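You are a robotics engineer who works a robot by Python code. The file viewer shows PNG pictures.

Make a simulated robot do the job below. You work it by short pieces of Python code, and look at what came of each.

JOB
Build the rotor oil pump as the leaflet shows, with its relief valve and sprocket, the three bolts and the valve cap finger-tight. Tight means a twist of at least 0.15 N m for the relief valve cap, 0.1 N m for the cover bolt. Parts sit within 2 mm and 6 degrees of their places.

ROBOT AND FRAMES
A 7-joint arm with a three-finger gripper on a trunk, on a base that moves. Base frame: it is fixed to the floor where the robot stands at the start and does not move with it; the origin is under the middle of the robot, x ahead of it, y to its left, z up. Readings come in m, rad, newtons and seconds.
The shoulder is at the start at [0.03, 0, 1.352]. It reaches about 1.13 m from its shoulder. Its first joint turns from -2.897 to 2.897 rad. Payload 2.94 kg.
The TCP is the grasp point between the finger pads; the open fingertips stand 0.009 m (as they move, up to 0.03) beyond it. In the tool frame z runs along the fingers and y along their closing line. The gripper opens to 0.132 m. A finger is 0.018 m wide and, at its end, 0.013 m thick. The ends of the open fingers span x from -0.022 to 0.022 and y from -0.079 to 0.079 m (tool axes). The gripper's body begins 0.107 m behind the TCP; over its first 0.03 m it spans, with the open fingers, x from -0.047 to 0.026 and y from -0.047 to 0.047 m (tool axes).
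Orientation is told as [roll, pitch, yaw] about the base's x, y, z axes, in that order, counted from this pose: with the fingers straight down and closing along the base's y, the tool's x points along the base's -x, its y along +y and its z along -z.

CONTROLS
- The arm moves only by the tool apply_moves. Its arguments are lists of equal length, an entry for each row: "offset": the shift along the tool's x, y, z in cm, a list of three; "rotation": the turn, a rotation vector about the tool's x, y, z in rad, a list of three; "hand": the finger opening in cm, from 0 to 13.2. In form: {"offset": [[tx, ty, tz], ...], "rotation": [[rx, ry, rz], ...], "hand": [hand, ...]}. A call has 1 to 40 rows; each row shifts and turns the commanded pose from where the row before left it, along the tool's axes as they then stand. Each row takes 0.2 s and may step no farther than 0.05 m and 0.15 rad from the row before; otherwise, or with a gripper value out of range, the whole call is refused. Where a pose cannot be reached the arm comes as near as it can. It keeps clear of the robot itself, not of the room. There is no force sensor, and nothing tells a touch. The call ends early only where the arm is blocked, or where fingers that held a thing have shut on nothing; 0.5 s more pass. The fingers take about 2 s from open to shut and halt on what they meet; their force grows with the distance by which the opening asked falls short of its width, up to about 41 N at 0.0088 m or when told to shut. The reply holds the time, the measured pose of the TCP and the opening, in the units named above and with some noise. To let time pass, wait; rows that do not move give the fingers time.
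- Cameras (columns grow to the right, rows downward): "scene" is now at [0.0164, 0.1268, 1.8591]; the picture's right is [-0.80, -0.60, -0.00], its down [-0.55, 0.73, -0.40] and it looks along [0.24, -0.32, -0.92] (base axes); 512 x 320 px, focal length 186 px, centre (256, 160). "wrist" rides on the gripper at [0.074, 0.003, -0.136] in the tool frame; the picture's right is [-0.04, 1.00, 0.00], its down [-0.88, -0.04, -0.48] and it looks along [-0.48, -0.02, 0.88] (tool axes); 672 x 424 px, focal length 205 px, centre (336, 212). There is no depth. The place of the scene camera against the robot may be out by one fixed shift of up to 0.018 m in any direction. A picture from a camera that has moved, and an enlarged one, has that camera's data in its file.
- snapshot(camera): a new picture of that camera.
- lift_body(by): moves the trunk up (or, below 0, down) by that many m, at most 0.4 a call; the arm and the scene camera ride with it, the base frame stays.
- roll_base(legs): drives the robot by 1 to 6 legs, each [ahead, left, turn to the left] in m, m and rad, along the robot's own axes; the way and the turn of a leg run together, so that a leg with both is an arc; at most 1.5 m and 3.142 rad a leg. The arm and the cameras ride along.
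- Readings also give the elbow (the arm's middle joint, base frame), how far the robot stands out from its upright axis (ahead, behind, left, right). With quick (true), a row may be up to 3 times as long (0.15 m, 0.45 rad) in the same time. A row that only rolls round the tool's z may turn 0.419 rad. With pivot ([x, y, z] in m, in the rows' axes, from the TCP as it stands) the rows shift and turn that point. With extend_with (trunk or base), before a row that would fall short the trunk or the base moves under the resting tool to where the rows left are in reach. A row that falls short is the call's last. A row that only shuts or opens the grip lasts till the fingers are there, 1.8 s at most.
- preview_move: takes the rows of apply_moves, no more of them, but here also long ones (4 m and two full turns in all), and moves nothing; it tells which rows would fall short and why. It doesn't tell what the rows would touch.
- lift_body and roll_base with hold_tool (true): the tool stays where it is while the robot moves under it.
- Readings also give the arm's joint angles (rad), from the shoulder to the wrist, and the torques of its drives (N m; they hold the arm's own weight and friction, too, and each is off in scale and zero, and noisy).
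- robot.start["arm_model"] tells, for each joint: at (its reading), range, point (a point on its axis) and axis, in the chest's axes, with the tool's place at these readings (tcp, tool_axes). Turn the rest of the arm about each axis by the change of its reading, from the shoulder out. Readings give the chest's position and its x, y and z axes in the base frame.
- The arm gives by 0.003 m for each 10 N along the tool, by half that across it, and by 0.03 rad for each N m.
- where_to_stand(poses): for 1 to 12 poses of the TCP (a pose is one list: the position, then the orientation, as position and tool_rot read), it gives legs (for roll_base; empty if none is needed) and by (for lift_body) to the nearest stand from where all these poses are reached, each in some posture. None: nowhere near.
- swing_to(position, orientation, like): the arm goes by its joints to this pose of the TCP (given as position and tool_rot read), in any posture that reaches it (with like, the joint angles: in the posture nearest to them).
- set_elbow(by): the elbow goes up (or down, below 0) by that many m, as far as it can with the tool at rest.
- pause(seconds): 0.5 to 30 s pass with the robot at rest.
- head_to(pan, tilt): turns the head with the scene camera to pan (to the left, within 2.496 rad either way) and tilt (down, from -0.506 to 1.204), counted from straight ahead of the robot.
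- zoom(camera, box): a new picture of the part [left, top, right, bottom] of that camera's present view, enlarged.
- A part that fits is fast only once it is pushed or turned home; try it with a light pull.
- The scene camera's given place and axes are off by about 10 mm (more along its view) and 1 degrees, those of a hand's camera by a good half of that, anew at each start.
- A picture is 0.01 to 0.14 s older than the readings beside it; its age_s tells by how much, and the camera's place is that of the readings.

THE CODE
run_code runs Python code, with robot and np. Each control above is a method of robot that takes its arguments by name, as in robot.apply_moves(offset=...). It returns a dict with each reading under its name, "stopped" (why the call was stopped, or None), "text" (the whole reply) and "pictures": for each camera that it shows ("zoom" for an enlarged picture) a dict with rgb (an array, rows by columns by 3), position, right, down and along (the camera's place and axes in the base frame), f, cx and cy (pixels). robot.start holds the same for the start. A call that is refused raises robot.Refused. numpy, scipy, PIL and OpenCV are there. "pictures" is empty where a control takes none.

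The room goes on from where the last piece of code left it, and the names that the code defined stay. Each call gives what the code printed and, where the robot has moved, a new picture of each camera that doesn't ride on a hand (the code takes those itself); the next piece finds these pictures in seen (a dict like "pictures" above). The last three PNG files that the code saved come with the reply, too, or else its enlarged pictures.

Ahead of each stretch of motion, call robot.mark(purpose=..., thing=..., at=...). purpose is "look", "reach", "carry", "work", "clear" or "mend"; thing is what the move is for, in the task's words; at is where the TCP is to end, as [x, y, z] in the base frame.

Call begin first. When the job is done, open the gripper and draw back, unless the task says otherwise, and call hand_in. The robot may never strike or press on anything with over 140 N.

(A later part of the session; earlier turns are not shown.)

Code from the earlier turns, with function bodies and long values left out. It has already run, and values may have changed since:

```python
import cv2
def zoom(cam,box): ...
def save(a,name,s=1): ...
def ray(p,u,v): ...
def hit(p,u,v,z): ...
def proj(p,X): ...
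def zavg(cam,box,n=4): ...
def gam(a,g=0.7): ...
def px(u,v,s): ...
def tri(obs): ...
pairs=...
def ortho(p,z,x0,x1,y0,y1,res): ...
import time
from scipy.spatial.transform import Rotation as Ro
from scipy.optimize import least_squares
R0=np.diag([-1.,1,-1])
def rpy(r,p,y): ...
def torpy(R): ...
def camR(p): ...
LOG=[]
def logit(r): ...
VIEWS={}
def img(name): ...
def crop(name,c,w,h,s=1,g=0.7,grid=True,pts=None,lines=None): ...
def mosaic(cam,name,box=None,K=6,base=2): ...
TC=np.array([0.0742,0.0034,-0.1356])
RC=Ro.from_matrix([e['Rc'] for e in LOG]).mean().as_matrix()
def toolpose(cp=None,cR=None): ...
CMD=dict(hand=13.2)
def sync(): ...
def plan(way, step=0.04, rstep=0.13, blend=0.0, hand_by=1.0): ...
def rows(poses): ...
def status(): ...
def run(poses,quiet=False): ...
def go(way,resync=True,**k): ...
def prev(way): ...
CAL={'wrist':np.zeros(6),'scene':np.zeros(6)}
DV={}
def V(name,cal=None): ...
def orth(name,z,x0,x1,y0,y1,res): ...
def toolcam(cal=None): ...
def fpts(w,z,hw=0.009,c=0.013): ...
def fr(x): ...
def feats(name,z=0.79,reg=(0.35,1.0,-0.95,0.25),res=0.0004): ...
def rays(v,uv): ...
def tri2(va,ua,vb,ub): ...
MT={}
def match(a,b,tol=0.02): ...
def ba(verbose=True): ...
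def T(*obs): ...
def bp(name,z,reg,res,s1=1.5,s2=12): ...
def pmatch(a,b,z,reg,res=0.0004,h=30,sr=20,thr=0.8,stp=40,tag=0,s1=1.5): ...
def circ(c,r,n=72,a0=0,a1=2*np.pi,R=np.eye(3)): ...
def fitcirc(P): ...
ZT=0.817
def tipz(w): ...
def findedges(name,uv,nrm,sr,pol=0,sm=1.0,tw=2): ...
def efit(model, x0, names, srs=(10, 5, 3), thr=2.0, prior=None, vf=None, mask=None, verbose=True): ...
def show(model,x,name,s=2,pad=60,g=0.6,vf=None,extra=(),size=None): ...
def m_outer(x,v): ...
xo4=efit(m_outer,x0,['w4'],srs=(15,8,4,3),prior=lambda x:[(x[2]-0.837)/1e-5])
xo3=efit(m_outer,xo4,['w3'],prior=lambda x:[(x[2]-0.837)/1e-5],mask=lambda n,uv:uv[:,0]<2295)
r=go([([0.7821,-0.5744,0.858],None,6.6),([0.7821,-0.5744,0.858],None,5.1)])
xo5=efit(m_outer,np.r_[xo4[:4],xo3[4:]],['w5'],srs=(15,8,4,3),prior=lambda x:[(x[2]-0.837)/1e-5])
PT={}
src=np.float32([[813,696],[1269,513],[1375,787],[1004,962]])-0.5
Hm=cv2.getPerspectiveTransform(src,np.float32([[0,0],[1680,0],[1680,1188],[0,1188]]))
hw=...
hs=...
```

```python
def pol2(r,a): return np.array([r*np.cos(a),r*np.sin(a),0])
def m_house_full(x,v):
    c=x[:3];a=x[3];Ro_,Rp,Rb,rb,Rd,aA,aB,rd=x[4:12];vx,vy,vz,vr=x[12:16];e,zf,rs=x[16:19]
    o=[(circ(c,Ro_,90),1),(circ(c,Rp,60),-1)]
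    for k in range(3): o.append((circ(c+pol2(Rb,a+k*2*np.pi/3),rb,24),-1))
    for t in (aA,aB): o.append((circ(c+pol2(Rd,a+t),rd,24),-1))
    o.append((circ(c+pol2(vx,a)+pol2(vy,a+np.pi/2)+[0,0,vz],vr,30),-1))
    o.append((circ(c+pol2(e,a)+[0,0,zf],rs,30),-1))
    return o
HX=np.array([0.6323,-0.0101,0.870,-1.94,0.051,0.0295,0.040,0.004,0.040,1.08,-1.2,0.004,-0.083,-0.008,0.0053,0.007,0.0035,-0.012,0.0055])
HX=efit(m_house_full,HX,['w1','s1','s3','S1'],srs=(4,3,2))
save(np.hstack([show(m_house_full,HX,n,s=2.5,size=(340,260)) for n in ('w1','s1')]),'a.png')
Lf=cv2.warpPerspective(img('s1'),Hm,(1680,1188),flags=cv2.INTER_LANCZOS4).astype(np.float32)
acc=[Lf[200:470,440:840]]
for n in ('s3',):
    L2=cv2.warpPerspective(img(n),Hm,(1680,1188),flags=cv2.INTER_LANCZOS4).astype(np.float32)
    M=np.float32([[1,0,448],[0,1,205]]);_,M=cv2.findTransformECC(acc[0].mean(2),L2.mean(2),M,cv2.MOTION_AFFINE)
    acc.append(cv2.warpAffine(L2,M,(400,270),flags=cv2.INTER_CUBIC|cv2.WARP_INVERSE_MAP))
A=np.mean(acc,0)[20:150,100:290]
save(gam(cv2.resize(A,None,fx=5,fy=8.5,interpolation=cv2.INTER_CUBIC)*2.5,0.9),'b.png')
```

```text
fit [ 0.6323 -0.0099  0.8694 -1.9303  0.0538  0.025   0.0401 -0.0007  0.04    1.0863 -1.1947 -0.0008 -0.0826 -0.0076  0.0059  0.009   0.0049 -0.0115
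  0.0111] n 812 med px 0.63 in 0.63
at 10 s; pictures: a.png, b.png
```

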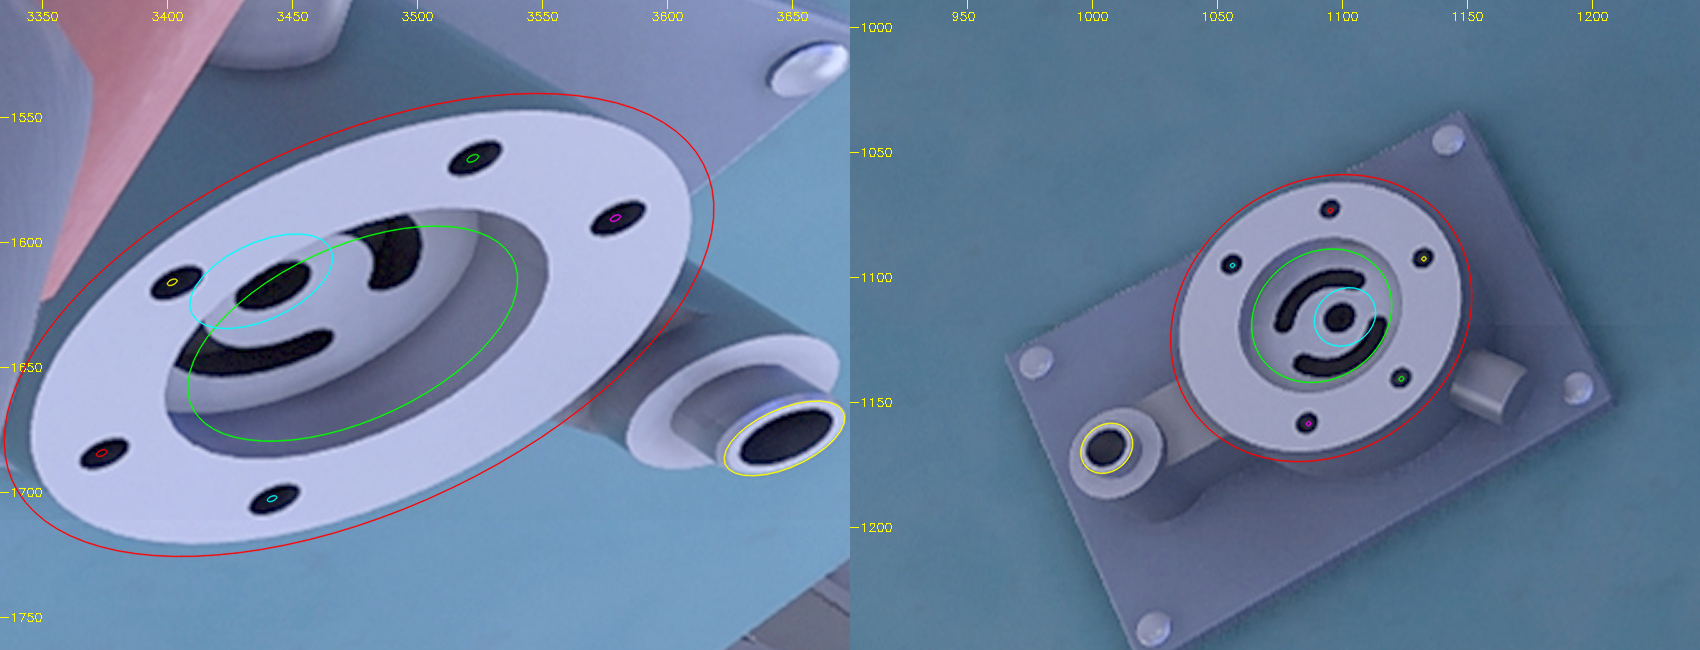

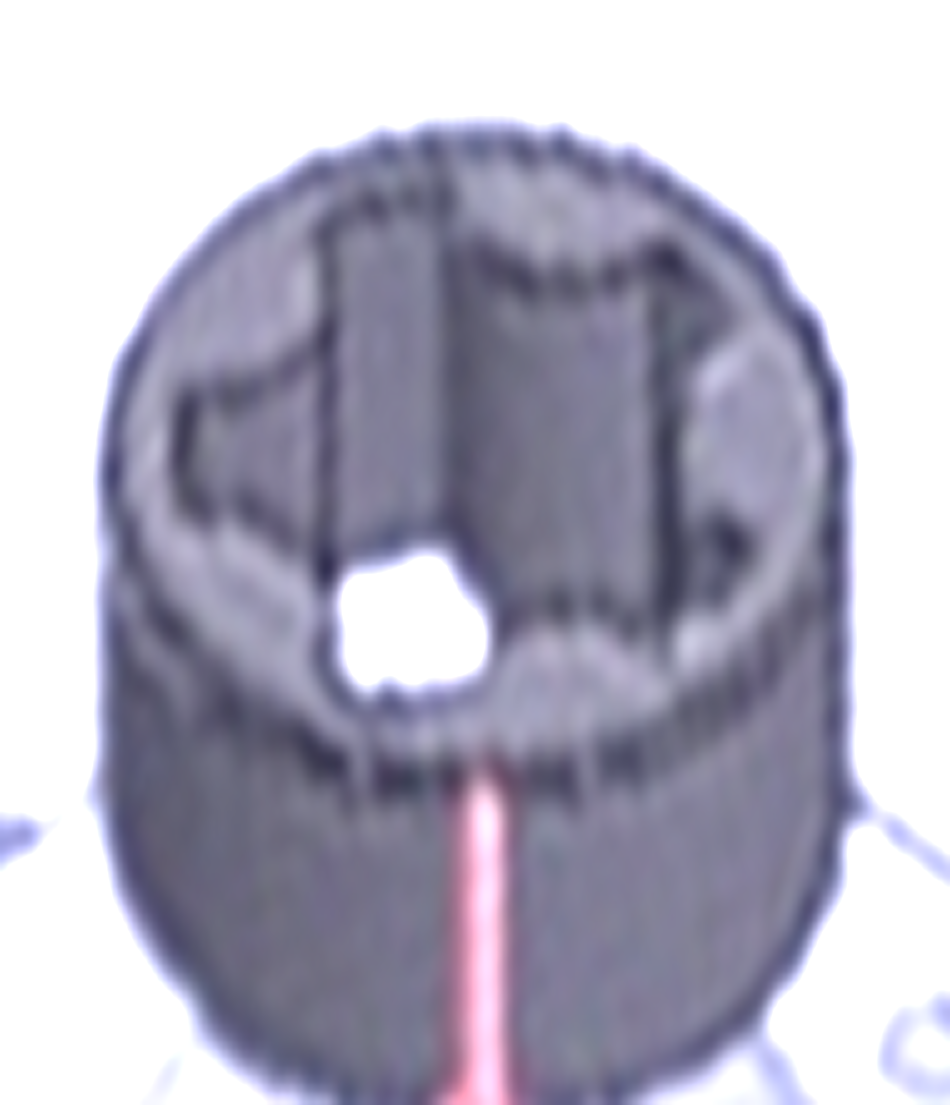

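```python
_mh=m_house_full
def m_house_full(x,v): return [(P,-s) for P,s in _mh(x,v)]
HX=np.array([0.6323,-0.0101,0.870,-1.93,0.051,0.0295,0.040,0.004,0.040,1.08,-1.2,0.004,-0.083,-0.008,0.0053,0.007,0.0035,-0.012,0.0055])
HX=efit(m_house_full,HX,['w1','s1','s3','S1'],srs=(4,3,2))
def fused(e=None):
    e=e or LOG[-1];p,R=toolpose(e['cp'],e['cR'])
    return (p+np.array(e['position']))/2,Ro.from_matrix([R,rpy(*e['tool_rot'])]).mean().as_matrix()
def sync(g=1.0):
    p,R=fused();CMD['p']=CMD['p']+g*(p-CMD['p']);CMD['R']=Ro.from_rotvec(g*Ro.from_matrix(R@CMD['R'].T).as_rotvec()).as_matrix()@CMD['R']
def status():
    e=LOG[-1];p,R=fused()
    print('t',e['clock'],'p',p,'rpy',torpy(R),'w',e['width'],'| err mm',np.round((p-CMD['p'])*1000,2),'mrad',np.round(Ro.from_matrix(R@CMD['R'].T).as_rotvec()*1000,1),'| q7',e['joint angles'][6],'tq',e['joint torques'],'' if not e['stopped'] else 'STOPPED '+str(e['stopped']))
def go(way,**k): return run(plan(way,**k))
def curve(pts,R1,hand=None,step=0.042,rstep=0.13,r0=0.0,r1=1.0,hs=0.0,rad=0.04,ease=True):
    # rounded polyline from the commanded pose through pts, eased at both ends
    P=[CMD['p']]+[np.array(q,float) for q in pts];D=[P[0]]
    for i in range(1,len(P)-1):
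        a,b=P[i-1]-P[i],P[i+1]-P[i];la,lb=np.linalg.norm(a),np.linalg.norm(b)
        A=P[i]+a/la*min(rad,la*0.45);B=P[i]+b/lb*min(rad,lb*0.45)
        D+=[(1-t)**2*A+2*t*(1-t)*P[i]+t*t*B for t in np.linspace(0,1,12)]
    D=np.array(D+[P[-1]]);s=np.r_[0,np.cumsum(np.linalg.norm(np.diff(D,axis=0),axis=1))];Ltot=s[-1]
    Ra=CMD['R'];rv=Ro.from_matrix(Ra.T@(Ra if R1 is None else R1)).as_rotvec()
    for n in range(2,200):
        t=np.linspace(0,1,n+1);u=t-0.6*np.sin(2*np.pi*t)/(2*np.pi) if ease else t
        w=np.clip((u-r0)/(r1-r0),0,1)
        if np.diff(u).max()*Ltot<=step and np.diff(w).max()*np.linalg.norm(rv)<=rstep: break
    return [(np.array([np.interp(ui*Ltot,s,D[:,k]) for k in range(3)]),Ra@Ro.from_rotvec(rv*wi).as_matrix(),CMD['hand'] if hand is None or ui<hs else hand) for ui,wi in zip(u[1:],w[1:])]
def shot(name,box=(225,120,448,260),base=1):
    v=mosaic('wrist',name,list(box),base=base);p,R=fused()
    v['position']=p+R@TC;v['right'],v['down'],v['along']=(R@RC).T;v['log']=len(LOG)-1
    return v
sync()
robot.mark(purpose='carry',thing='outer rotor',at=[0.53,-0.38,0.96])
r=run(curve([CMD['p']+[0,0,0.05],[0.62,-0.53,0.94],[0.53,-0.38,0.96]],rpy(0,0,-0.2),r0=0.5))
shot('w6',(112,0,560,282),base=2)
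save(crop('w6',(2016,1000),4032,2000,0.38),'a.png')
```

```text
fit [ 0.6324 -0.0099  0.8698 -1.9322  0.0503  0.0292  0.0401  0.0037  0.0401  1.0848 -1.1881  0.0036 -0.0826 -0.0078  0.0056  0.0067  0.0034 -0.011
  0.0056] n 1320 med px 0.21 in 0.89
t 14.0 p [ 0.5286 -0.3787  0.9573] rpy [-0.0008  0.0052 -0.2059] w 0.0574 | err mm [-1.4   1.31 -2.69] mrad [ 0.3  5.2 -5.9] | q7 -0.387 tq [0.19, -16.25, -26.98, -3.65, 0.3, 0.15, -0.13]
at 14 s; pictures: scene, a.png
```

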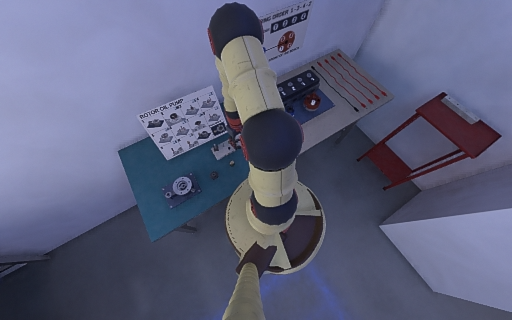

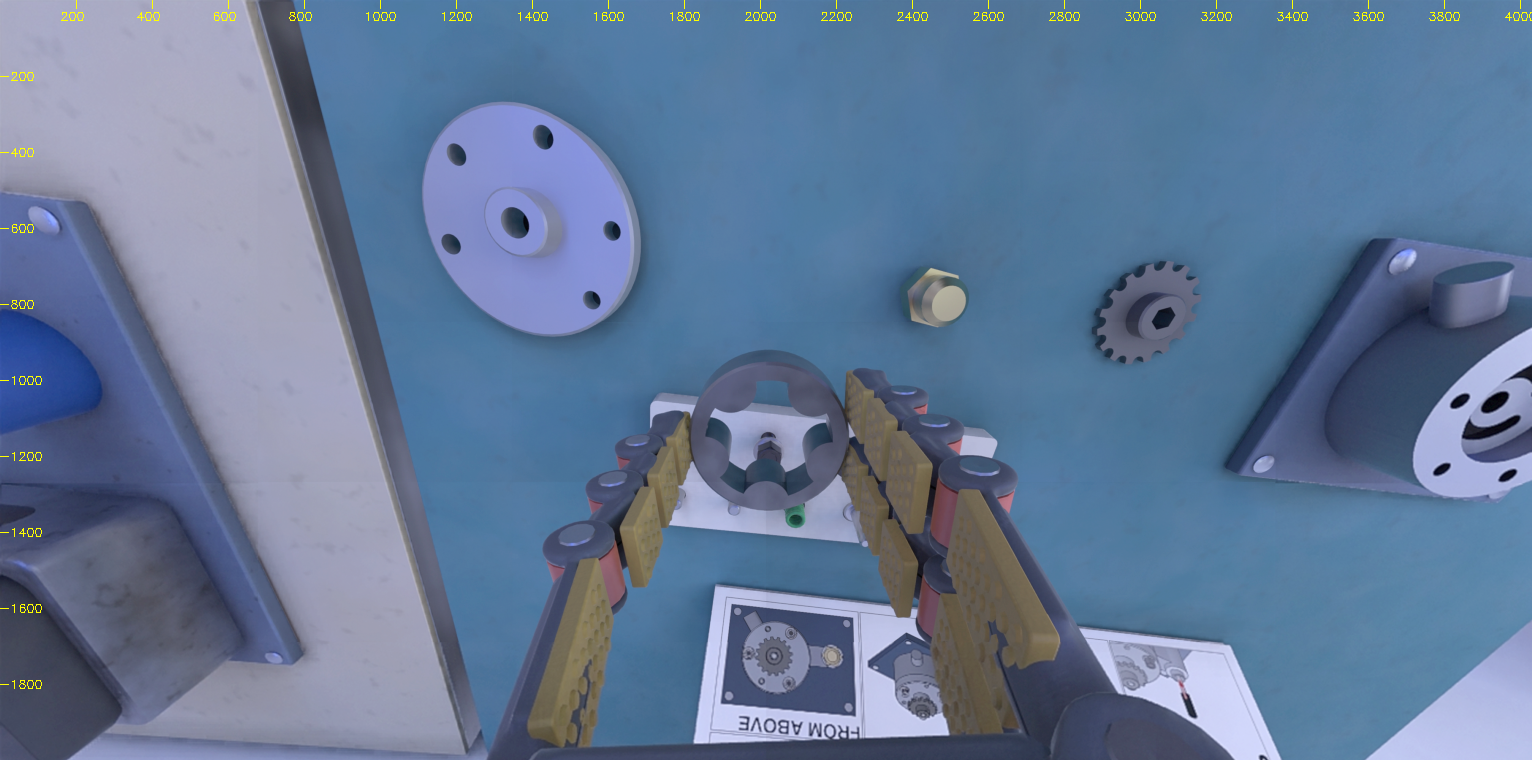

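```python
def VT(name):
    # view in an upright tool frame (x ahead, y left, z up at zero orientation)
    v=toolcam();o=dict(v)
    for k in('position','right','down','along'): o[k]=R0@v[k]
    return o
po=lambda x:[(x[4]-0.02298)/1e-6]
for n in('w5','w6'): xt=efit(m_outer,[0.0008,0.0001,-0.0206,-0.09,0.02298,0.02459,0.0091],[n],vf=VT,prior=po)
sync()
robot.mark(purpose='carry',thing='outer rotor',at=[0.632,-0.010,0.922])
R1=rpy(0,0,0.045);tgt=HX[:3]+[0,0,0.030]-R1@R0@xt[:3]
r=run(curve([tgt+[-0.01,-0.03,0.025],tgt],R1))
shot('w7',(170,70,560,282),base=2)
save(crop('w7',(2150,1100),1500,1000,1,lines=[proj(V('w7'),c[0]) for c in m_house_full(HX,None)]),'a.png')
```

```text
fit [ 0.0013  0.0002 -0.0214 -0.0909  0.023   0.0246  0.0091] n 171 med px 0.07 in 0.98
fit [ 0.0011  0.0002 -0.0212 -0.0913  0.023   0.0245  0.0091] n 171 med px 0.16 in 0.92
t 18.1 p [ 0.6313 -0.0116  0.9222] rpy [ 0.001  -0.0088  0.0516] w 0.0574 | err mm [-0.03 -1.49  1.28] mrad [ 1.4 -8.8  6.6] | q7 0.211 tq [-0.29, -18.15, -27.52, -3.98, 0.14, -0.05, -0.05]
at 18 s; pictures: scene, a.png
```

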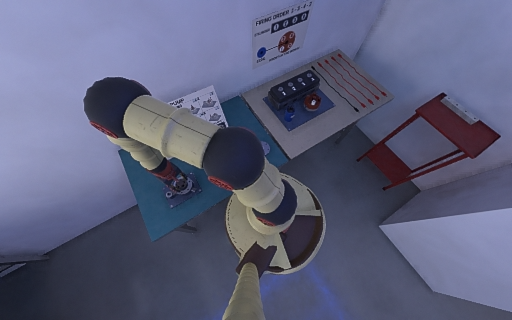

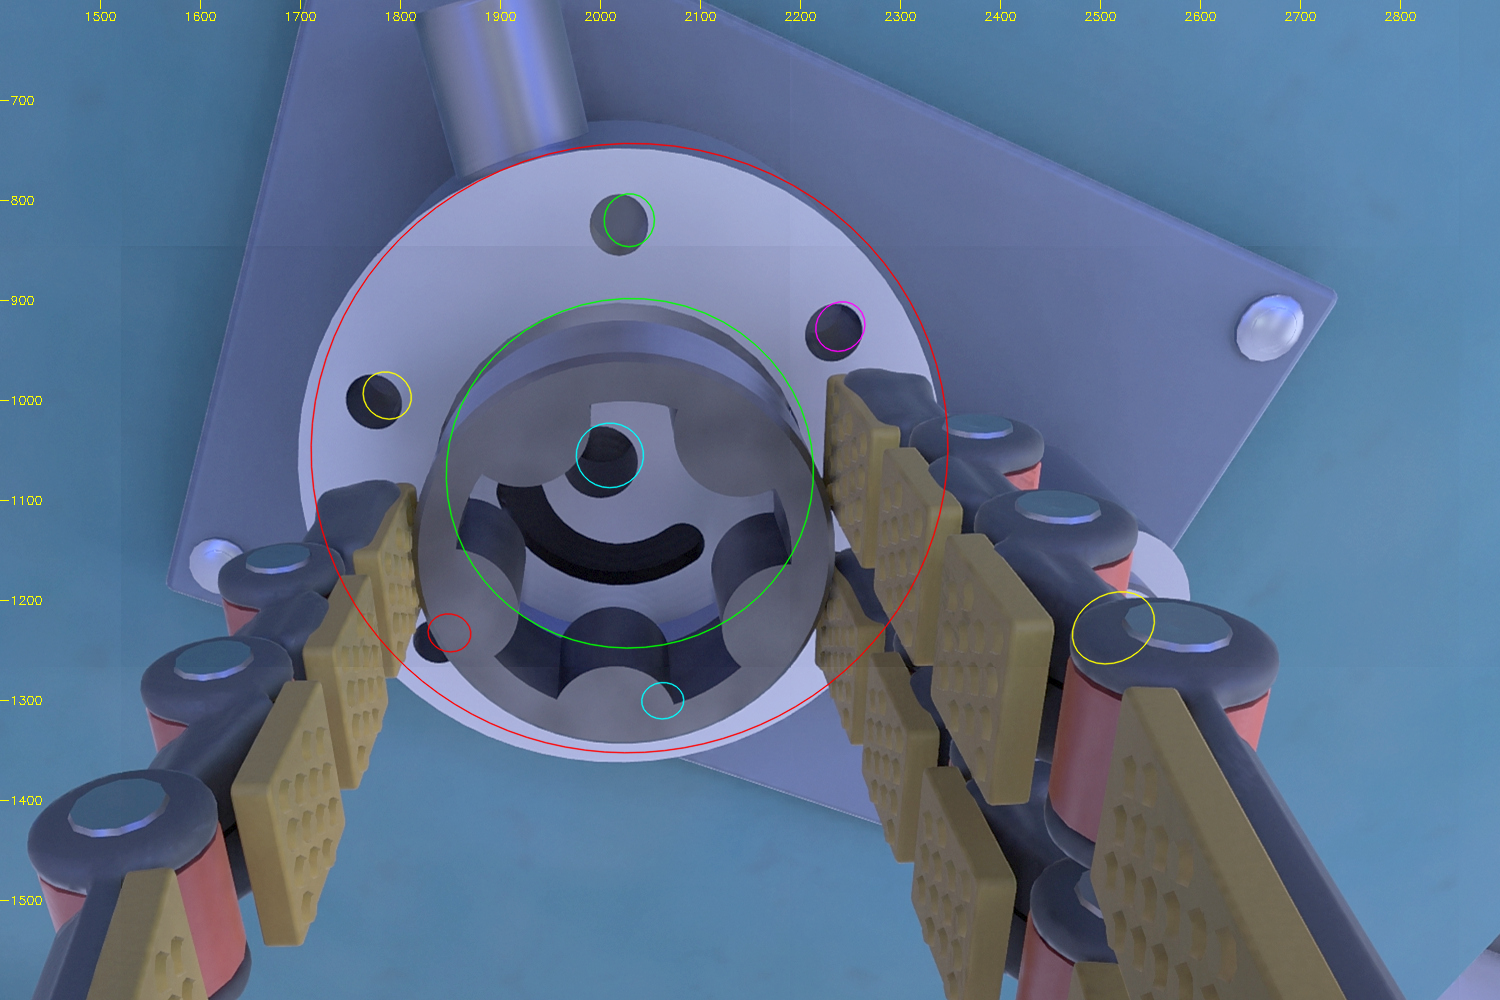

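```python
for n,i in (('w1',1),('w2',2),('w3',3),('w4',4),('w5',5),('W1',0)):
    v=VIEWS[n];p,R=fused(LOG[i]);v['position']=p+R@TC;v['right'],v['down'],v['along']=(R@RC).T;v['log']=i
VIEWS['W1']['width']=0.1319
def V(name,cal=None,dv=None):
    v=VIEWS[name] if isinstance(name,str) else name
    c=(cal or CAL)[v['cam']]
    R=np.stack([v['right'],v['down'],v['along']],1);p=v['position']
    d=(DV if dv is None else dv).get(v.get('name'))
    if d is not None:
        piv=p-R@RC.T@TC if v['cam']=='wrist' else p
        Q=Ro.from_rotvec(d[:3]).as_matrix();p=piv+Q@(p-piv)+d[3:];R=Q@R
    o=dict(v);o['position']=p+R@c[3:];o['tR']=R@RC.T;o['tp']=p-o['tR']@TC;R=R@Ro.from_rotvec(c[:3]).as_matrix()
    o['right'],o['down'],o['along']=R.T
    return o
OCC={};_mk={}
def cyl(c,r,z0,z1): return np.vstack([circ([c[0],c[1],z],r,24) for z in(z0,z1)])
def fmask(n,uv):
    if VIEWS[n]['cam']!='wrist': return np.ones(len(uv),bool)
    key=(n,len(OCC.get(n,[])))
    if key not in _mk:
        m=np.ones((636,1008),np.uint8);w=VIEWS[n]['width'];tz=tipz(w);tc=dict(toolcam(),f=VIEWS[n]['f'],cx=VIEWS[n]['cx'],cy=VIEWS[n]['cy']);H=[]
        for sg,hx in((-1,0.0105),(1,0.0235)):
            H.append(proj(tc,np.array([[x,sg*(w/2+y),z] for x in(-hx,hx) for y,z in((-0.0015,tz+0.001),(0.015,tz+0.001),(0.024,tz-0.02),(-0.0015,tz-0.085),(0.026,tz-0.095))])))
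            H.append(proj(tc,np.array([[x,sg*y,z] for x in(-hx,hx) for y,z in((w/2-0.002,tz-0.08),(w/2+0.026,tz-0.08),(0.015,-0.11),(0.05,-0.11))])))
        H.append(proj(tc,np.array([[0.026,-.05,-.108],[0.026,.05,-.108],[0.026,-.05,-.13],[0.026,.05,-.13]])))
        for h in H+OCC.get(n,[]): cv2.fillConvexPoly(m,cv2.convexHull((h/4).astype(np.int32)),0)
        _mk[key]=m
    q=np.clip((uv/4).astype(int),0,[1007,635]);im=img(n)
    return (_mk[key][q[:,1],q[:,0]]>0)&(uv[:,0]<im.shape[1]-5)&(uv[:,1]<im.shape[0]-5)
for n in('w6','w7'): OCC[n]=[proj(VT(n),cyl(xt,0.0298,-0.0212,-0.0415))]
def m_cover_full(x,v):
    c=x[:3];a=x[3];Rb,rb,Rd,aA,aB,rd,e,zh,rs=x[4:13];o=[]
    for k in range(3): o.append((circ(c+pol2(Rb,a+k*2*np.pi/3),rb,24),1))
    for t in (aA,aB): o.append((circ(c+pol2(Rd,a+t),rd,24),1))
    o.append((circ(c+pol2(e,a)+[0,0,zh],rs,30),1))
    return o
cc=(PT['c1']+PT['c3']+PT['c5'])/3
print([ (k,np.degrees(np.arctan2(*(PT[k]-cc)[[1,0]])).round(1),np.linalg.norm((PT[k]-cc)[:2]).round(4)) for k in('c1','c2','c3','c4','c5','hub')])
d=PT['c3']-cc
CX=efit(m_cover_full,np.r_[cc,np.arctan2(d[1],d[0]),0.04,0.004,0.04,1.085,-1.188,0.004,0.0035,0.0155,0.006],['w1','w6','W1','S2'],srs=(8,4,3),mask=fmask)
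def locate(name,model,x,srs=(15,8,4,2),sig=(0.0012,0.0006),verbose=True):
    d=DV.get(name,np.zeros(6)).copy()
    for sr in srs:
        E,N,w,pl=edgedata(name,V(name,dv={name:d}),model,x,sr);P=np.vstack([c[0] for c in model(x,V(name))])
        f=lambda d:np.r_[rob(((proj(V(name,dv={name:d}),P)-E)*N).sum(1)[w]-EB['wrist']*pl[w],max(0.5,sr/5))*0.5,d[:3]/sig[0],d[3:]/sig[1]]
        s=least_squares(f,d,x_scale=0.001);d=s.x
    DV[name]=d
    if verbose: print('locate',name,'mrad',np.round(d[:3]*1e3,1),'mm',np.round(d[3:]*1e3,2),'n',w.sum(),'med px %.2f'%np.median(abs(s.fun[:-6])*2))
    return V(name)
def rob(r,c): return np.sign(r)*c*np.sqrt(np.log1p((r/c)**2))
EB={'wrist':0.0,'scene':0.0}
def edgedata(n,v,model,x,sr,thr=2.0):
    E=[];N=[];Wt=[];PL=[]
    for P,pol in model(x,v):
        uv=proj(v,P);tg=np.gradient(uv,axis=0);tg/=np.linalg.norm(tg,axis=1)[:,None]+1e-12
        nr=np.stack([-tg[:,1],tg[:,0]],1)
        e,st=findedges(n,uv,nr,sr,pol);E.append(e);N.append(nr);Wt.append((st>thr)&(uv.min(1)>5)&fmask(n,uv));PL.append(np.full(len(uv),pol))
    return np.vstack(E),np.vstack(N),np.concatenate(Wt),np.concatenate(PL)
HX[[7,11,18,5,4]]=0.0042,0.0042,0.0061,0.0296,0.05
locate('w7',m_house_full,HX,sig=(0.002,0.003))
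for n in('w6',):
    feats(n,0.825)
    for b in('w1','w2','s1','W1'): print(match(n,b,0.004),end=' ')
for a,b in (('w6','w2'),('w6','w1'),('w6','w7'),('w7','s1')): pmatch(a,b,0.817,(0.35,0.9,-0.75,0.25),s1=2.5,thr=0.75,sr=12)
FX=np.array([0.0267,0.0092,0.0129,-0.0006])
def BA(objs,sr=3,it=2):
    global ZT,FX
    vn=sorted({n for ab in MT for n in ab}|{n for o in objs for n in o[2]})
    xs=[o[1].copy() for o in objs]
    for _ in range(it):
        ED=[[(n,)+edgedata(n,V(n),o[0],x,sr) for n in o[2]] for o,x in zip(objs,xs)]
        tab={}
        for (a,b),(ua,ub) in MT.items():
            X=tri2(V(a),ua,V(b),ub)[0];tab[a,b]=(abs(X[:,2]-ZT)<0.002)
        def unpack(x):
            cal={'wrist':x[:6],'scene':x[10:16]};dv={n:x[19+6*i:25+6*i] for i,n in enumerate(vn)};k=19+6*len(vn);ox=[]
            for q in xs: ox.append(x[k:k+len(q)]);k+=len(q)
            return cal,dv,ox
        def res(x):
            cal,dv,ox=unpack(x);vs={n:V(n,cal,dv) for n in vn};eb={'wrist':x[17]*1e3,'scene':x[18]*1e3}
            o=[fr(x[:10]),x[10:13]/0.02,x[13:16]/0.015]
            for n in vn: o+=[dv[n][:3]/0.0012,dv[n][3:]/0.0006]
            for (a,b),(ua,ub) in MT.items():
                va,vb=vs[a],vs[b];X,e,ta,tb=tri2(va,ua,vb,ub);sg=np.sqrt((ta/va['f'])**2+(tb/vb['f'])**2)
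                o.append(rob(e/sg/0.6,1.5)*0.7);o.append(rob((X[:,2]-x[16])/sg/1.5,1.5)[tab[a,b]]*0.7)
            for ob,q,ed in zip(objs,ox,ED):
                P=np.vstack([c[0] for c in ob[0](q,None)])
                for n,E,N,w,pl in ed: o.append(rob(((proj(vs[n],P[w])-E[w])*N[w]).sum(1)-eb[vs[n]['cam']]*pl[w],0.5)*1.5)
                o.append((q-ob[1])/0.01)
            return np.concatenate(o)
        x0=np.concatenate([CAL['wrist'],FX,CAL['scene'],[ZT,EB['wrist']/1e3,EB['scene']/1e3]]+[DV.get(n,np.zeros(6)) for n in vn]+xs)
        s=least_squares(res,x0,x_scale=0.001,max_nfev=25);cal,dv,xs=unpack(s.x.copy());CAL.update(cal);DV.update(dv);ZT=s.x[16];FX=s.x[6:10];EB.update(wrist=s.x[17]*1e3,scene=s.x[18]*1e3)
    sd=np.sqrt(np.diag(np.linalg.inv(s.jac.T@s.jac)))
    print('cal',s.x[:19]*1e3,'\nsd',sd[:19]*1e3)
    for n in vn: print(n,np.round(DV[n]*1e3,2))
    for q,d in zip(xs,unpack(sd)[2]): print(np.round(q*1e3,2),'\n sd',np.round(d*1e3,2))
    return xs
t=time.time()
HX,CX=BA([(m_house_full,HX,['w1','s1','S1','w6','w7']),(m_cover_full,CX,['w1','w2','w6','W1','S2'])],sr=4);print(time.time()-t)
```

```text
[('c1', np.float64(-95.7), np.float64(0.0401)), ('c2', np.float64(-154.1), np.float64(0.0401)), ('c3', np.float64(144.1), np.float64(0.04)), ('c4', np.float64(75.9), np.float64(0.0401)), ('c5', np.float64(24.2), np.float64(0.0399)), ('hub', np.float64(139.0), np.float64(0.0032))]
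fit [ 0.4358 -0.4744  0.8324  2.5154  0.0401  0.0045  0.0401  1.0822 -1.1864  0.0042  0.0034  0.0159  0.0062] n 579 med px 0.40 in 0.82
locate w7 mrad [-0.1  0.2  0.6] mm [-0.02  1.55 -3.53] n 153 med px 0.32
27 13 13 7 w6 w2 97 e [0.1401 0.2597 0.3957] z [0.8142 0.816  0.8166]
w6 w1 87 e [0.2786 0.4835 0.6036] z [0.8165 0.8169 0.8175]
w6 w7 53 e [0.4066 0.9748 1.3405] z [0.8138 0.814  0.8144]
w7 s1 64 e [-0.2907  0.0633  0.3797] z [0.812  0.8126 0.8176]
cal [  1.8769  13.206   -0.9368  -3.1077   6.5539   5.1275  26.7262   9.1536  12.8738  -0.6208   3.4326  14.357   -4.0268  10.9285  -9.7449   1.1921
 817.1882   0.6972   0.4756] 
sd [0.6948 0.6781 0.5582 0.1305 0.1246 0.4945 0.2313 0.0516 0.0666 0.364  1.1813 1.267  1.0836 1.3568 1.2026 1.1724 0.5842 0.0594 0.0306]
S1 [ 0.02  0.   -0.03 -0.29  0.08  0.23]
S2 [-0.03 -0.01  0.    0.13  0.06 -0.1 ]
W1 [-0.28  0.08 -0.95 -0.24  0.5  -0.06]
s1 [-0.03  0.04  0.02  0.15 -0.16 -0.12]
w1 [ 0.32  1.26 -1.48  0.66 -0.21  0.18]
w2 [ 0.48 -1.05  1.91 -0.18  0.08 -0.11]
w3 [ 0.39  0.15 -0.19  0.06 -0.16 -0.12]
w6 [-0.27 -0.2   0.73  0.15 -0.24  0.51]
w7 [-0.31 -0.52 -0.47 -0.43  0.06 -0.41]
[  631.91   -11.33   873.1  -1933.94    49.92    29.29    39.98     4.26    39.98  1081.83 -1186.68     4.19   -81.9     -8.29     6.66     7.01
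     3.37   -10.97     5.82] 
 sd [0.48 0.47 0.57 0.98 0.06 0.04 0.05 0.02 0.06 2.38 1.02 0.02 0.36 0.72 1.39 0.09 0.14 0.1  0.04]
[  436.04  -474.27   833.41  2516.42    39.97     4.59    39.96  1082.06 -1186.75     4.3      3.39    16.       6.29] 
 sd [0.34 0.27 0.58 0.76 0.04 0.02 0.04 0.95 0.99 0.02 0.03 0.07 0.02]
11.263944149017334
at 18 s; pictures: none, as the robot has not moved
```

```python
HX[4:12]=[0.05,0.0293,0.04,0.00427,0.04,np.radians(62),np.radians(-68),0.0042];HX[16:19]=[0.0034,-0.011,0.00582]
CX[4:13]=[0.04,0.0046,0.04,np.radians(62),np.radians(-68),0.0043,0.0034,0.016,0.0063]
np.set_printoptions(precision=5)
xo3=efit(m_outer,xo3,['w3'],prior=lambda x:[(x[2]-ZT-0.02)/1e-5],mask=fmask)
po=lambda x:[(x[4]-0.0229)/1e-6]
xt=efit(m_outer,xt[:7],['w7'],vf=VT,prior=po)
efit(m_outer,np.r_[xt,0,0],['w7'],vf=VT,prior=po)
efit(m_outer,np.r_[xt,0,0],['w5'],vf=VT,prior=po)
print(V('w5')['tp'][2]-ZT-0.02)
v=locate('w7',m_house_full,HX)
print(v['tp'],torpy(v['tR']))
def held(v,q): return v['tp']+v['tR']@R0@np.asarray(q)
print('rotor bottom - pocket mm',(held(v,xt[:3]-[0,0,0.02])-HX[:3])*1e3)
save(show(m_house_full,HX,'w7',s=1.5,extra=[circ(held(v,xt[:3]-[0,0,0.019]),0.029),circ(held(v,xt[:3]-[0,0,0.001]),0.029)]),'a.png')
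```

```text
fit [ 0.78316 -0.57495  0.83719 -0.49543  0.02293  0.02452  0.00907] n 150 med px 0.07 in 0.98
fit [ 0.00079  0.00017 -0.02049 -0.09097  0.0229   0.02454  0.0091 ] n 171 med px 0.11 in 0.99
fit [ 0.0008   0.00017 -0.02052 -0.09134  0.0229   0.02454  0.0091  -0.00155 -0.00089] n 171 med px 0.10 in 0.98
fit [ 0.00091  0.00015 -0.02066 -0.09065  0.0229   0.02454  0.0091   0.0016  -0.00214] n 171 med px 0.06 in 0.98
0.020162816242460208
locate w7 mrad [ 0.   0.1 -0.2] mm [-0.49  0.04 -0.14] n 149 med px 0.16
[ 0.63085 -0.01157  0.92207] [ 0.00101 -0.00876  0.05146]
rotor bottom - pocket mm [0.07584 0.03468 8.48329]
at 18 s; pictures: a.png
```

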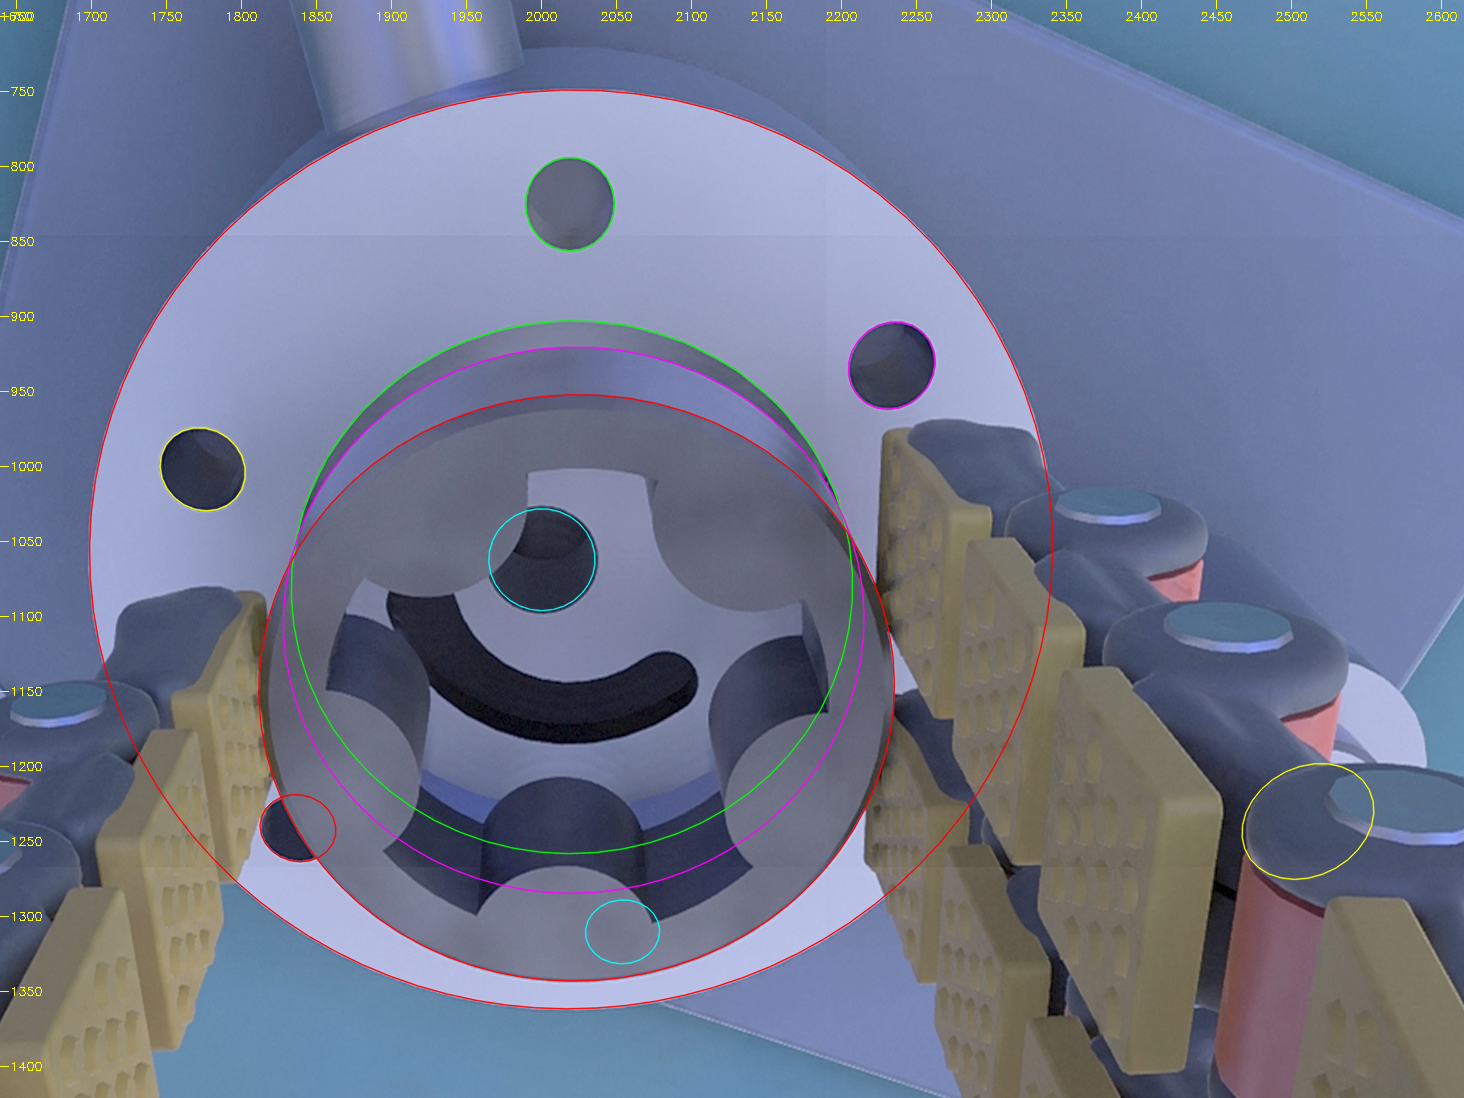

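```python
def setv(v): CMD['p'],CMD['R']=v['tp'].copy(),v['tR'].copy()
def aim(target,q,R): return np.asarray(target)-R@R0@np.asarray(q)
def report(v): print('vis p',v['tp'],'rpy',torpy(v['tR']),'vs cmd mm',np.round((v['tp']-CMD['p'])*1e3,2),'mrad',np.round(Ro.from_matrix(v['tR']@CMD['R'].T).as_rotvec()*1e3,1))
setv(v);qb=xt[:3]-[0,0,0.02];R1=rpy(0,0,0.045)
tg=aim(HX[:3]+[0,0,0.0012],qb,R1)
robot.mark(purpose='carry',thing='outer rotor',at=list(map(float,tg-[0,0,0.011])))
r=go([(tg,R1,None,0.004)])
shot('w8');OCC['w8']=OCC['w7'];v=locate('w8',m_house_full,HX);report(v)
print('rotor bottom - pocket mm',(held(v,qb)-HX[:3])*1e3)
save(show(m_house_full,HX,'w8',s=1),'a.png')
```

```text
t 19.0 p [ 0.63246 -0.01095  0.91478] rpy [-0.00724  0.00212  0.04282] w 0.0574 | err mm [ 1.34  0.59 -0.01] mrad [-7.3  1.8 -2.2] | q7 0.243 tq [-0.41, -18.4, -27.26, -3.58, 0.13, -0.12, -0.05] 
locate w8 mrad [-0.   0.1 -0.4] mm [-0.42 -0.46  0.01] n 156 med px 0.18
vis p [ 0.63204 -0.0114   0.91479] rpy [-0.00726  0.00217  0.04244] vs cmd mm [0.92 0.13 0.  ] mrad [-7.3  1.9 -2.6]
rotor bottom - pocket mm [ 0.84172 -0.16557  1.20073]
at 19 s; pictures: scene, a.png
```

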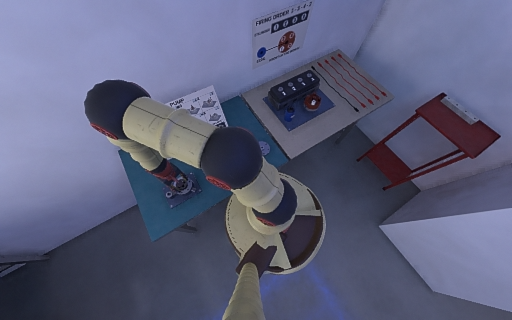

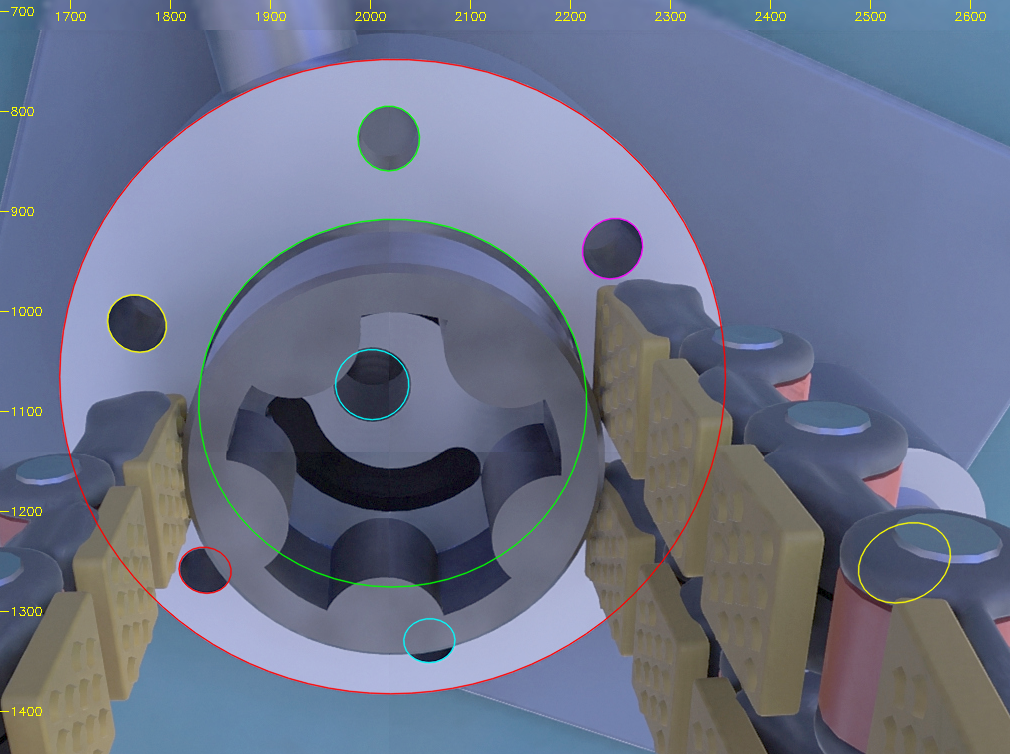

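```python
def blend(v,g):
    CMD['p']=CMD['p']+g*(v['tp']-CMD['p']);CMD['R']=Ro.from_rotvec(g*Ro.from_matrix(v['tR']@CMD['R'].T).as_rotvec()).as_matrix()@CMD['R']
blend(v,0.65)
tg=aim(HX[:3]+[0,0,0.0003],qb,R1)
r=go([(tg,R1,None,0.004),(tg-[0,0,0.0055],R1,None,0.002)])
shot('w9');OCC['w9']=OCC['w7'];v=locate('w9',m_house_full,HX);report(v)
print('rotor bottom - pocket mm',(held(v,qb)-HX[:3])*1e3)
efit(m_outer,np.r_[xt,0,0],['w9'],vf=VT,prior=po)
for e in LOG: print(e['joint angles'],e['joint torques'],e['chest axes'][2],e['trunk travel left (down, up)'])
save(show(m_house_full,HX,'w9',s=1),'a.png')
```

```text
t 20.1 p [ 0.63115 -0.0116   0.90743] rpy [-0.00041  0.00181  0.04194] w 0.0574 | err mm [ 0.02 -0.06 -0.97] mrad [-0.5  1.8 -3.1] | q7 0.211 tq [-3.34, -19.06, -26.67, -3.25, 0.43, -0.09, -0.05] 
locate w9 mrad [ 0.1 -0.2  0.1] mm [0.06 0.5  0.63] n 152 med px 0.18
vis p [ 0.63121 -0.0111   0.90806] rpy [-0.00027  0.00165  0.04206] vs cmd mm [ 0.08  0.43 -0.33] mrad [-0.3  1.6 -2.9]
rotor bottom - pocket mm [ 0.01855  0.41854 -5.53569]
fit [ 0.00093  0.00015 -0.02071 -0.09147  0.0229   0.02456  0.00911  0.00073  0.00142] n 170 med px 0.12 in 0.95
[1.337, 0.19, 0.588, 1.733, 0.0, 0.63, -1.337] [-0.34, -15.8, -29.05, -7.26, 0.18, 0.14, -0.09] [0.0014, -0.0028, 1.0] [-0.416, 0.124]
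[1.337, 0.188, 0.588, 1.733, -0.002, 0.63, -1.337] [0.16, -16.04, -28.76, -7.05, 0.33, 0.0, -0.13] [0.0016, -0.0031, 1.0] [-0.416, 0.124]
[0.808, 0.576, 0.607, 1.419, 0.005, 0.541, -0.611] [0.15, -21.42, -30.18, -6.15, 0.28, -0.04, -0.12] [0.0044, -0.0029, 1.0] [-0.416, 0.124]
[0.654, 1.173, 0.356, 0.812, 0.0, 0.792, -0.257] [0.05, -27.68, -33.94, -8.54, 0.39, -0.06, -0.1] [0.0055, -0.003, 1.0] [-0.416, 0.124]
[0.623, 1.18, 0.372, 0.822, 0.0, 0.759, -0.218] [0.01, -27.6, -34.1, -8.59, 0.33, 0.02, -0.14] [0.0058, -0.0029, 1.0] [-0.416, 0.124]
[0.625, 1.19, 0.365, 0.812, 0.0, 0.77, -0.218] [-1.43, -27.7, -32.86, -7.91, 0.1, -0.17, -0.02] [0.0058, -0.003, 1.0] [-0.416, 0.124]
[0.6, 0.339, 0.799, 1.763, -0.007, 0.243, -0.387] [0.19, -16.25, -26.98, -3.65, 0.3, 0.15, -0.13] [0.0038, -0.0013, 1.0] [-0.416, 0.124]
[-0.255, 0.464, 0.791, 1.63, -0.007, 0.243, 0.211] [-0.29, -18.15, -27.52, -3.98, 0.14, -0.05, -0.05] [0.0049, 0.002, 1.0] [-0.416, 0.124]
[-0.258, 0.487, 0.789, 1.611, -0.026, 0.253, 0.243] [-0.41, -18.4, -27.26, -3.58, 0.13, -0.12, -0.05] [0.0048, 0.002, 1.0] [-0.416, 0.124]
[-0.257, 0.499, 0.792, 1.606, 0.003, 0.239, 0.211] [-3.34, -19.06, -26.67, -3.25, 0.43, -0.09, -0.05] [0.0051, 0.0015, 1.0] [-0.416, 0.124]
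at 20 s; pictures: scene, a.png
```

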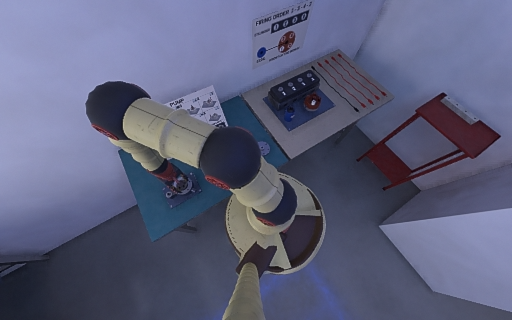

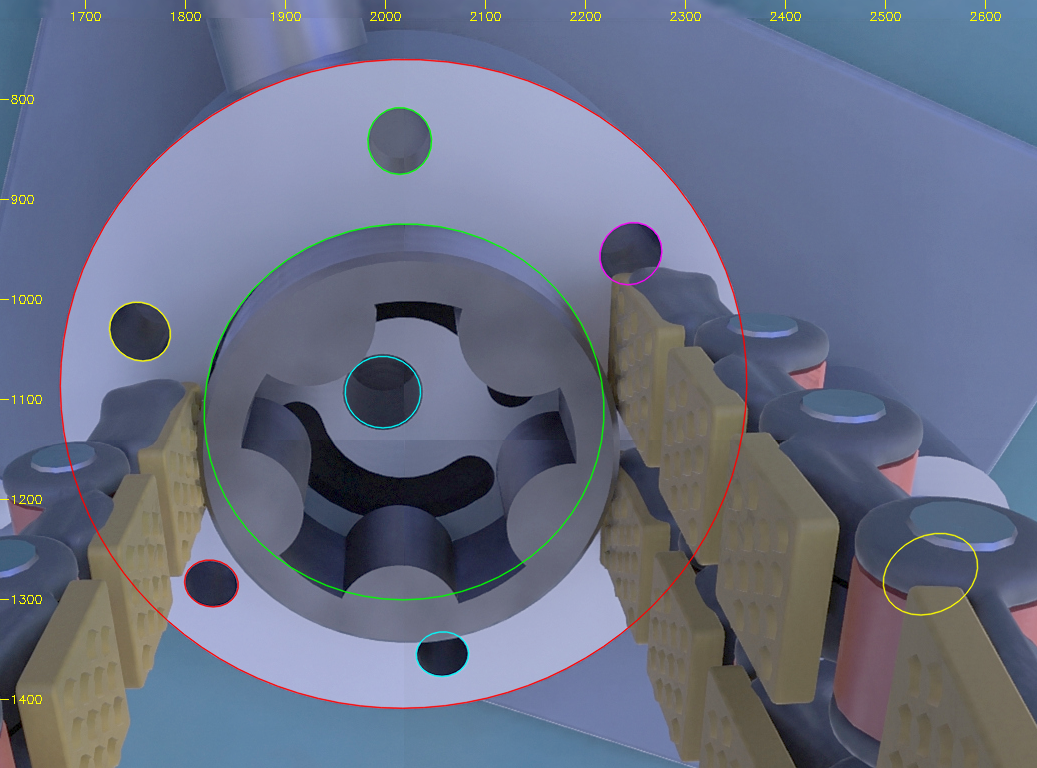

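```python
r=go([(CMD['p']+[0.0001,-0.0007,-0.0046],None,None,0.002)])
robot.mark(purpose='clear',thing='outer rotor',at=[0.625,-0.03,0.955])
r=run(plan([(CMD['p'],None,7.2)])+curve([CMD['p']+[0,0,0.035],[0.625,-0.03,0.955]],None,hand=7.2,step=0.02))
shot('w10',(112,70,560,282),base=2);OCC['w10']=[proj(V('w10'),cyl(HX,0.0305,HX[2]-0.001,HX[2]+0.01))]
v=locate('w10',m_house_full,HX);report(v)
OX=efit(m_outer,np.r_[HX[:2],HX[2]+0.009,-0.045,xt[4:7]],['w10'],prior=po);print(OX[:3]-HX[:3])
save(crop('w10',(1800,1100),2400,1300,0.6,lines=[proj(v,c[0]) for c in m_house_full(HX,None)+m_outer(OX,None)]),'a.png')
```

```text
t 20.9 p [ 0.63157 -0.01077  0.90571] rpy [0.00016 0.00027 0.04328] w 0.0574 | err mm [0.34 1.47 1.92] mrad [ 0.1  0.3 -1.7] | q7 0.215 tq [-3.68, -16.94, -25.1, -3.25, 0.39, 0.1, 0.02] 
t 23.1 p [ 0.62545 -0.0292   0.95526] rpy [0.00042 0.00037 0.04173] w 0.0718 | err mm [0.45 0.8  0.26] mrad [ 0.4  0.4 -3.3] | q7 0.173 tq [-1.36, -16.64, -27.01, -4.03, 0.17, 0.02, -0.04] 
locate w10 mrad [-0.3 -0.1  0.2] mm [ 0.11 -0.72 -0.23] n 190 med px 0.16
vis p [ 0.62557 -0.02992  0.95503] rpy [0.00017 0.00031 0.04193] vs cmd mm [0.57 0.08 0.03] mrad [ 0.2  0.3 -3.1]
fit [ 0.63182 -0.01113  0.88229 -0.04594  0.0229   0.02455  0.00911] n 171 med px 0.15 in 0.95
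[-0.00008  0.00021  0.00918]
at 23 s; pictures: scene, a.png
```

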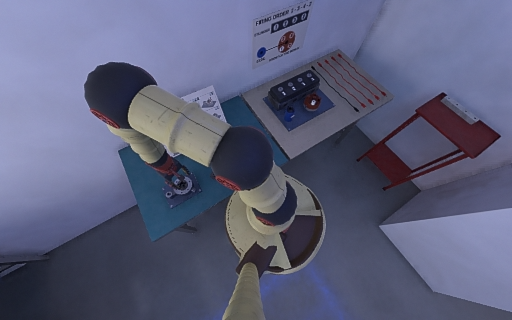

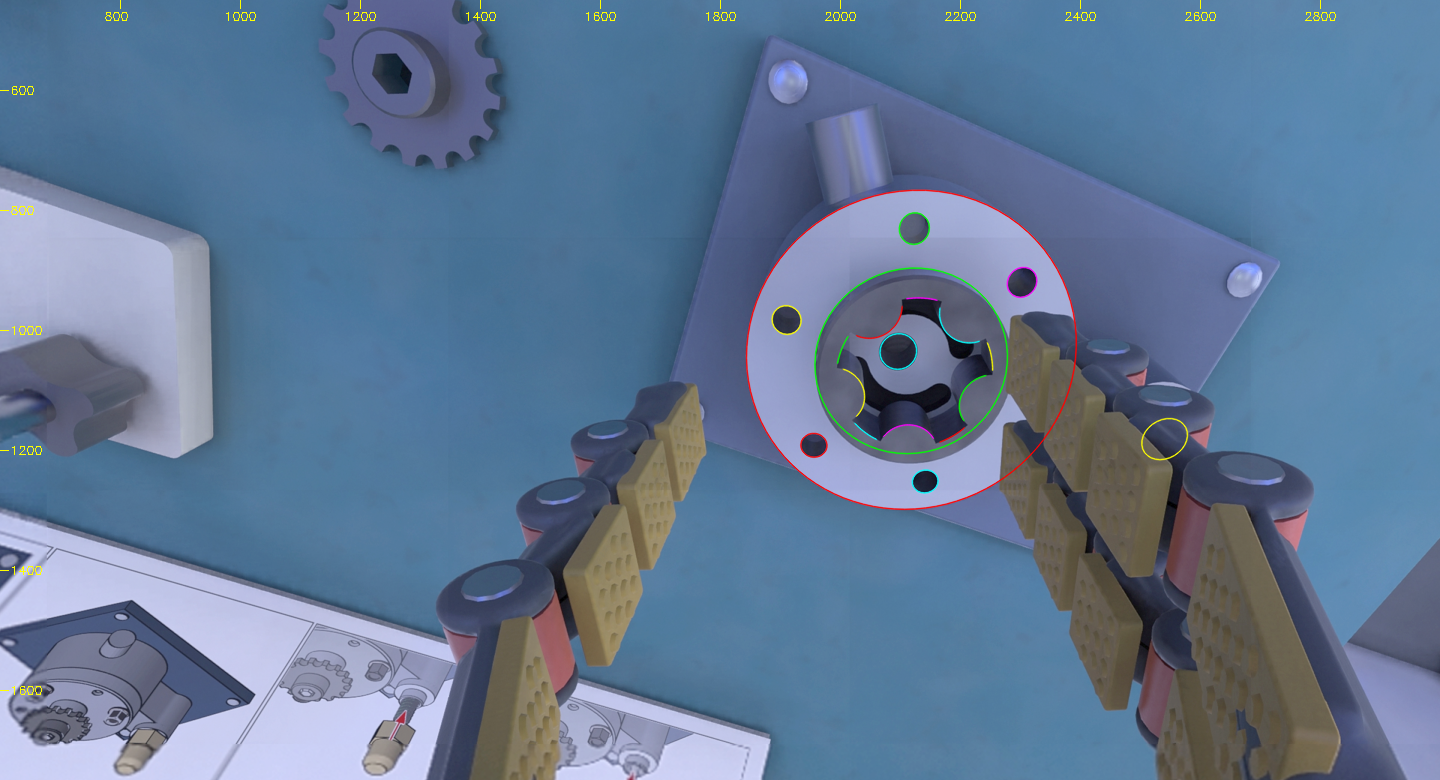

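```python
s10=mosaic('scene','s10',[130,85,300,235])
c=[0.6524,-0.299,0.865]
ims=[]
for n,s in (('w2',1.5),('w10',1.0),('s10',5)):
    ims.append(crop(n,proj(V(n),c),int(600/s),int(500/s),s,g=0.55)[:495,:598])
o=[gam(orth(n,z,0.6524-0.03,0.6524+0.03,-0.299-0.03,-0.299+0.03,0.0001),0.55)[:598,:598] for n,z in (('w2',0.853),('w2',0.893),('s10',0.853))]
save(np.vstack([np.hstack(ims),np.hstack(o)]),'a.png')
```

```text
at 23 s; pictures: a.png
```

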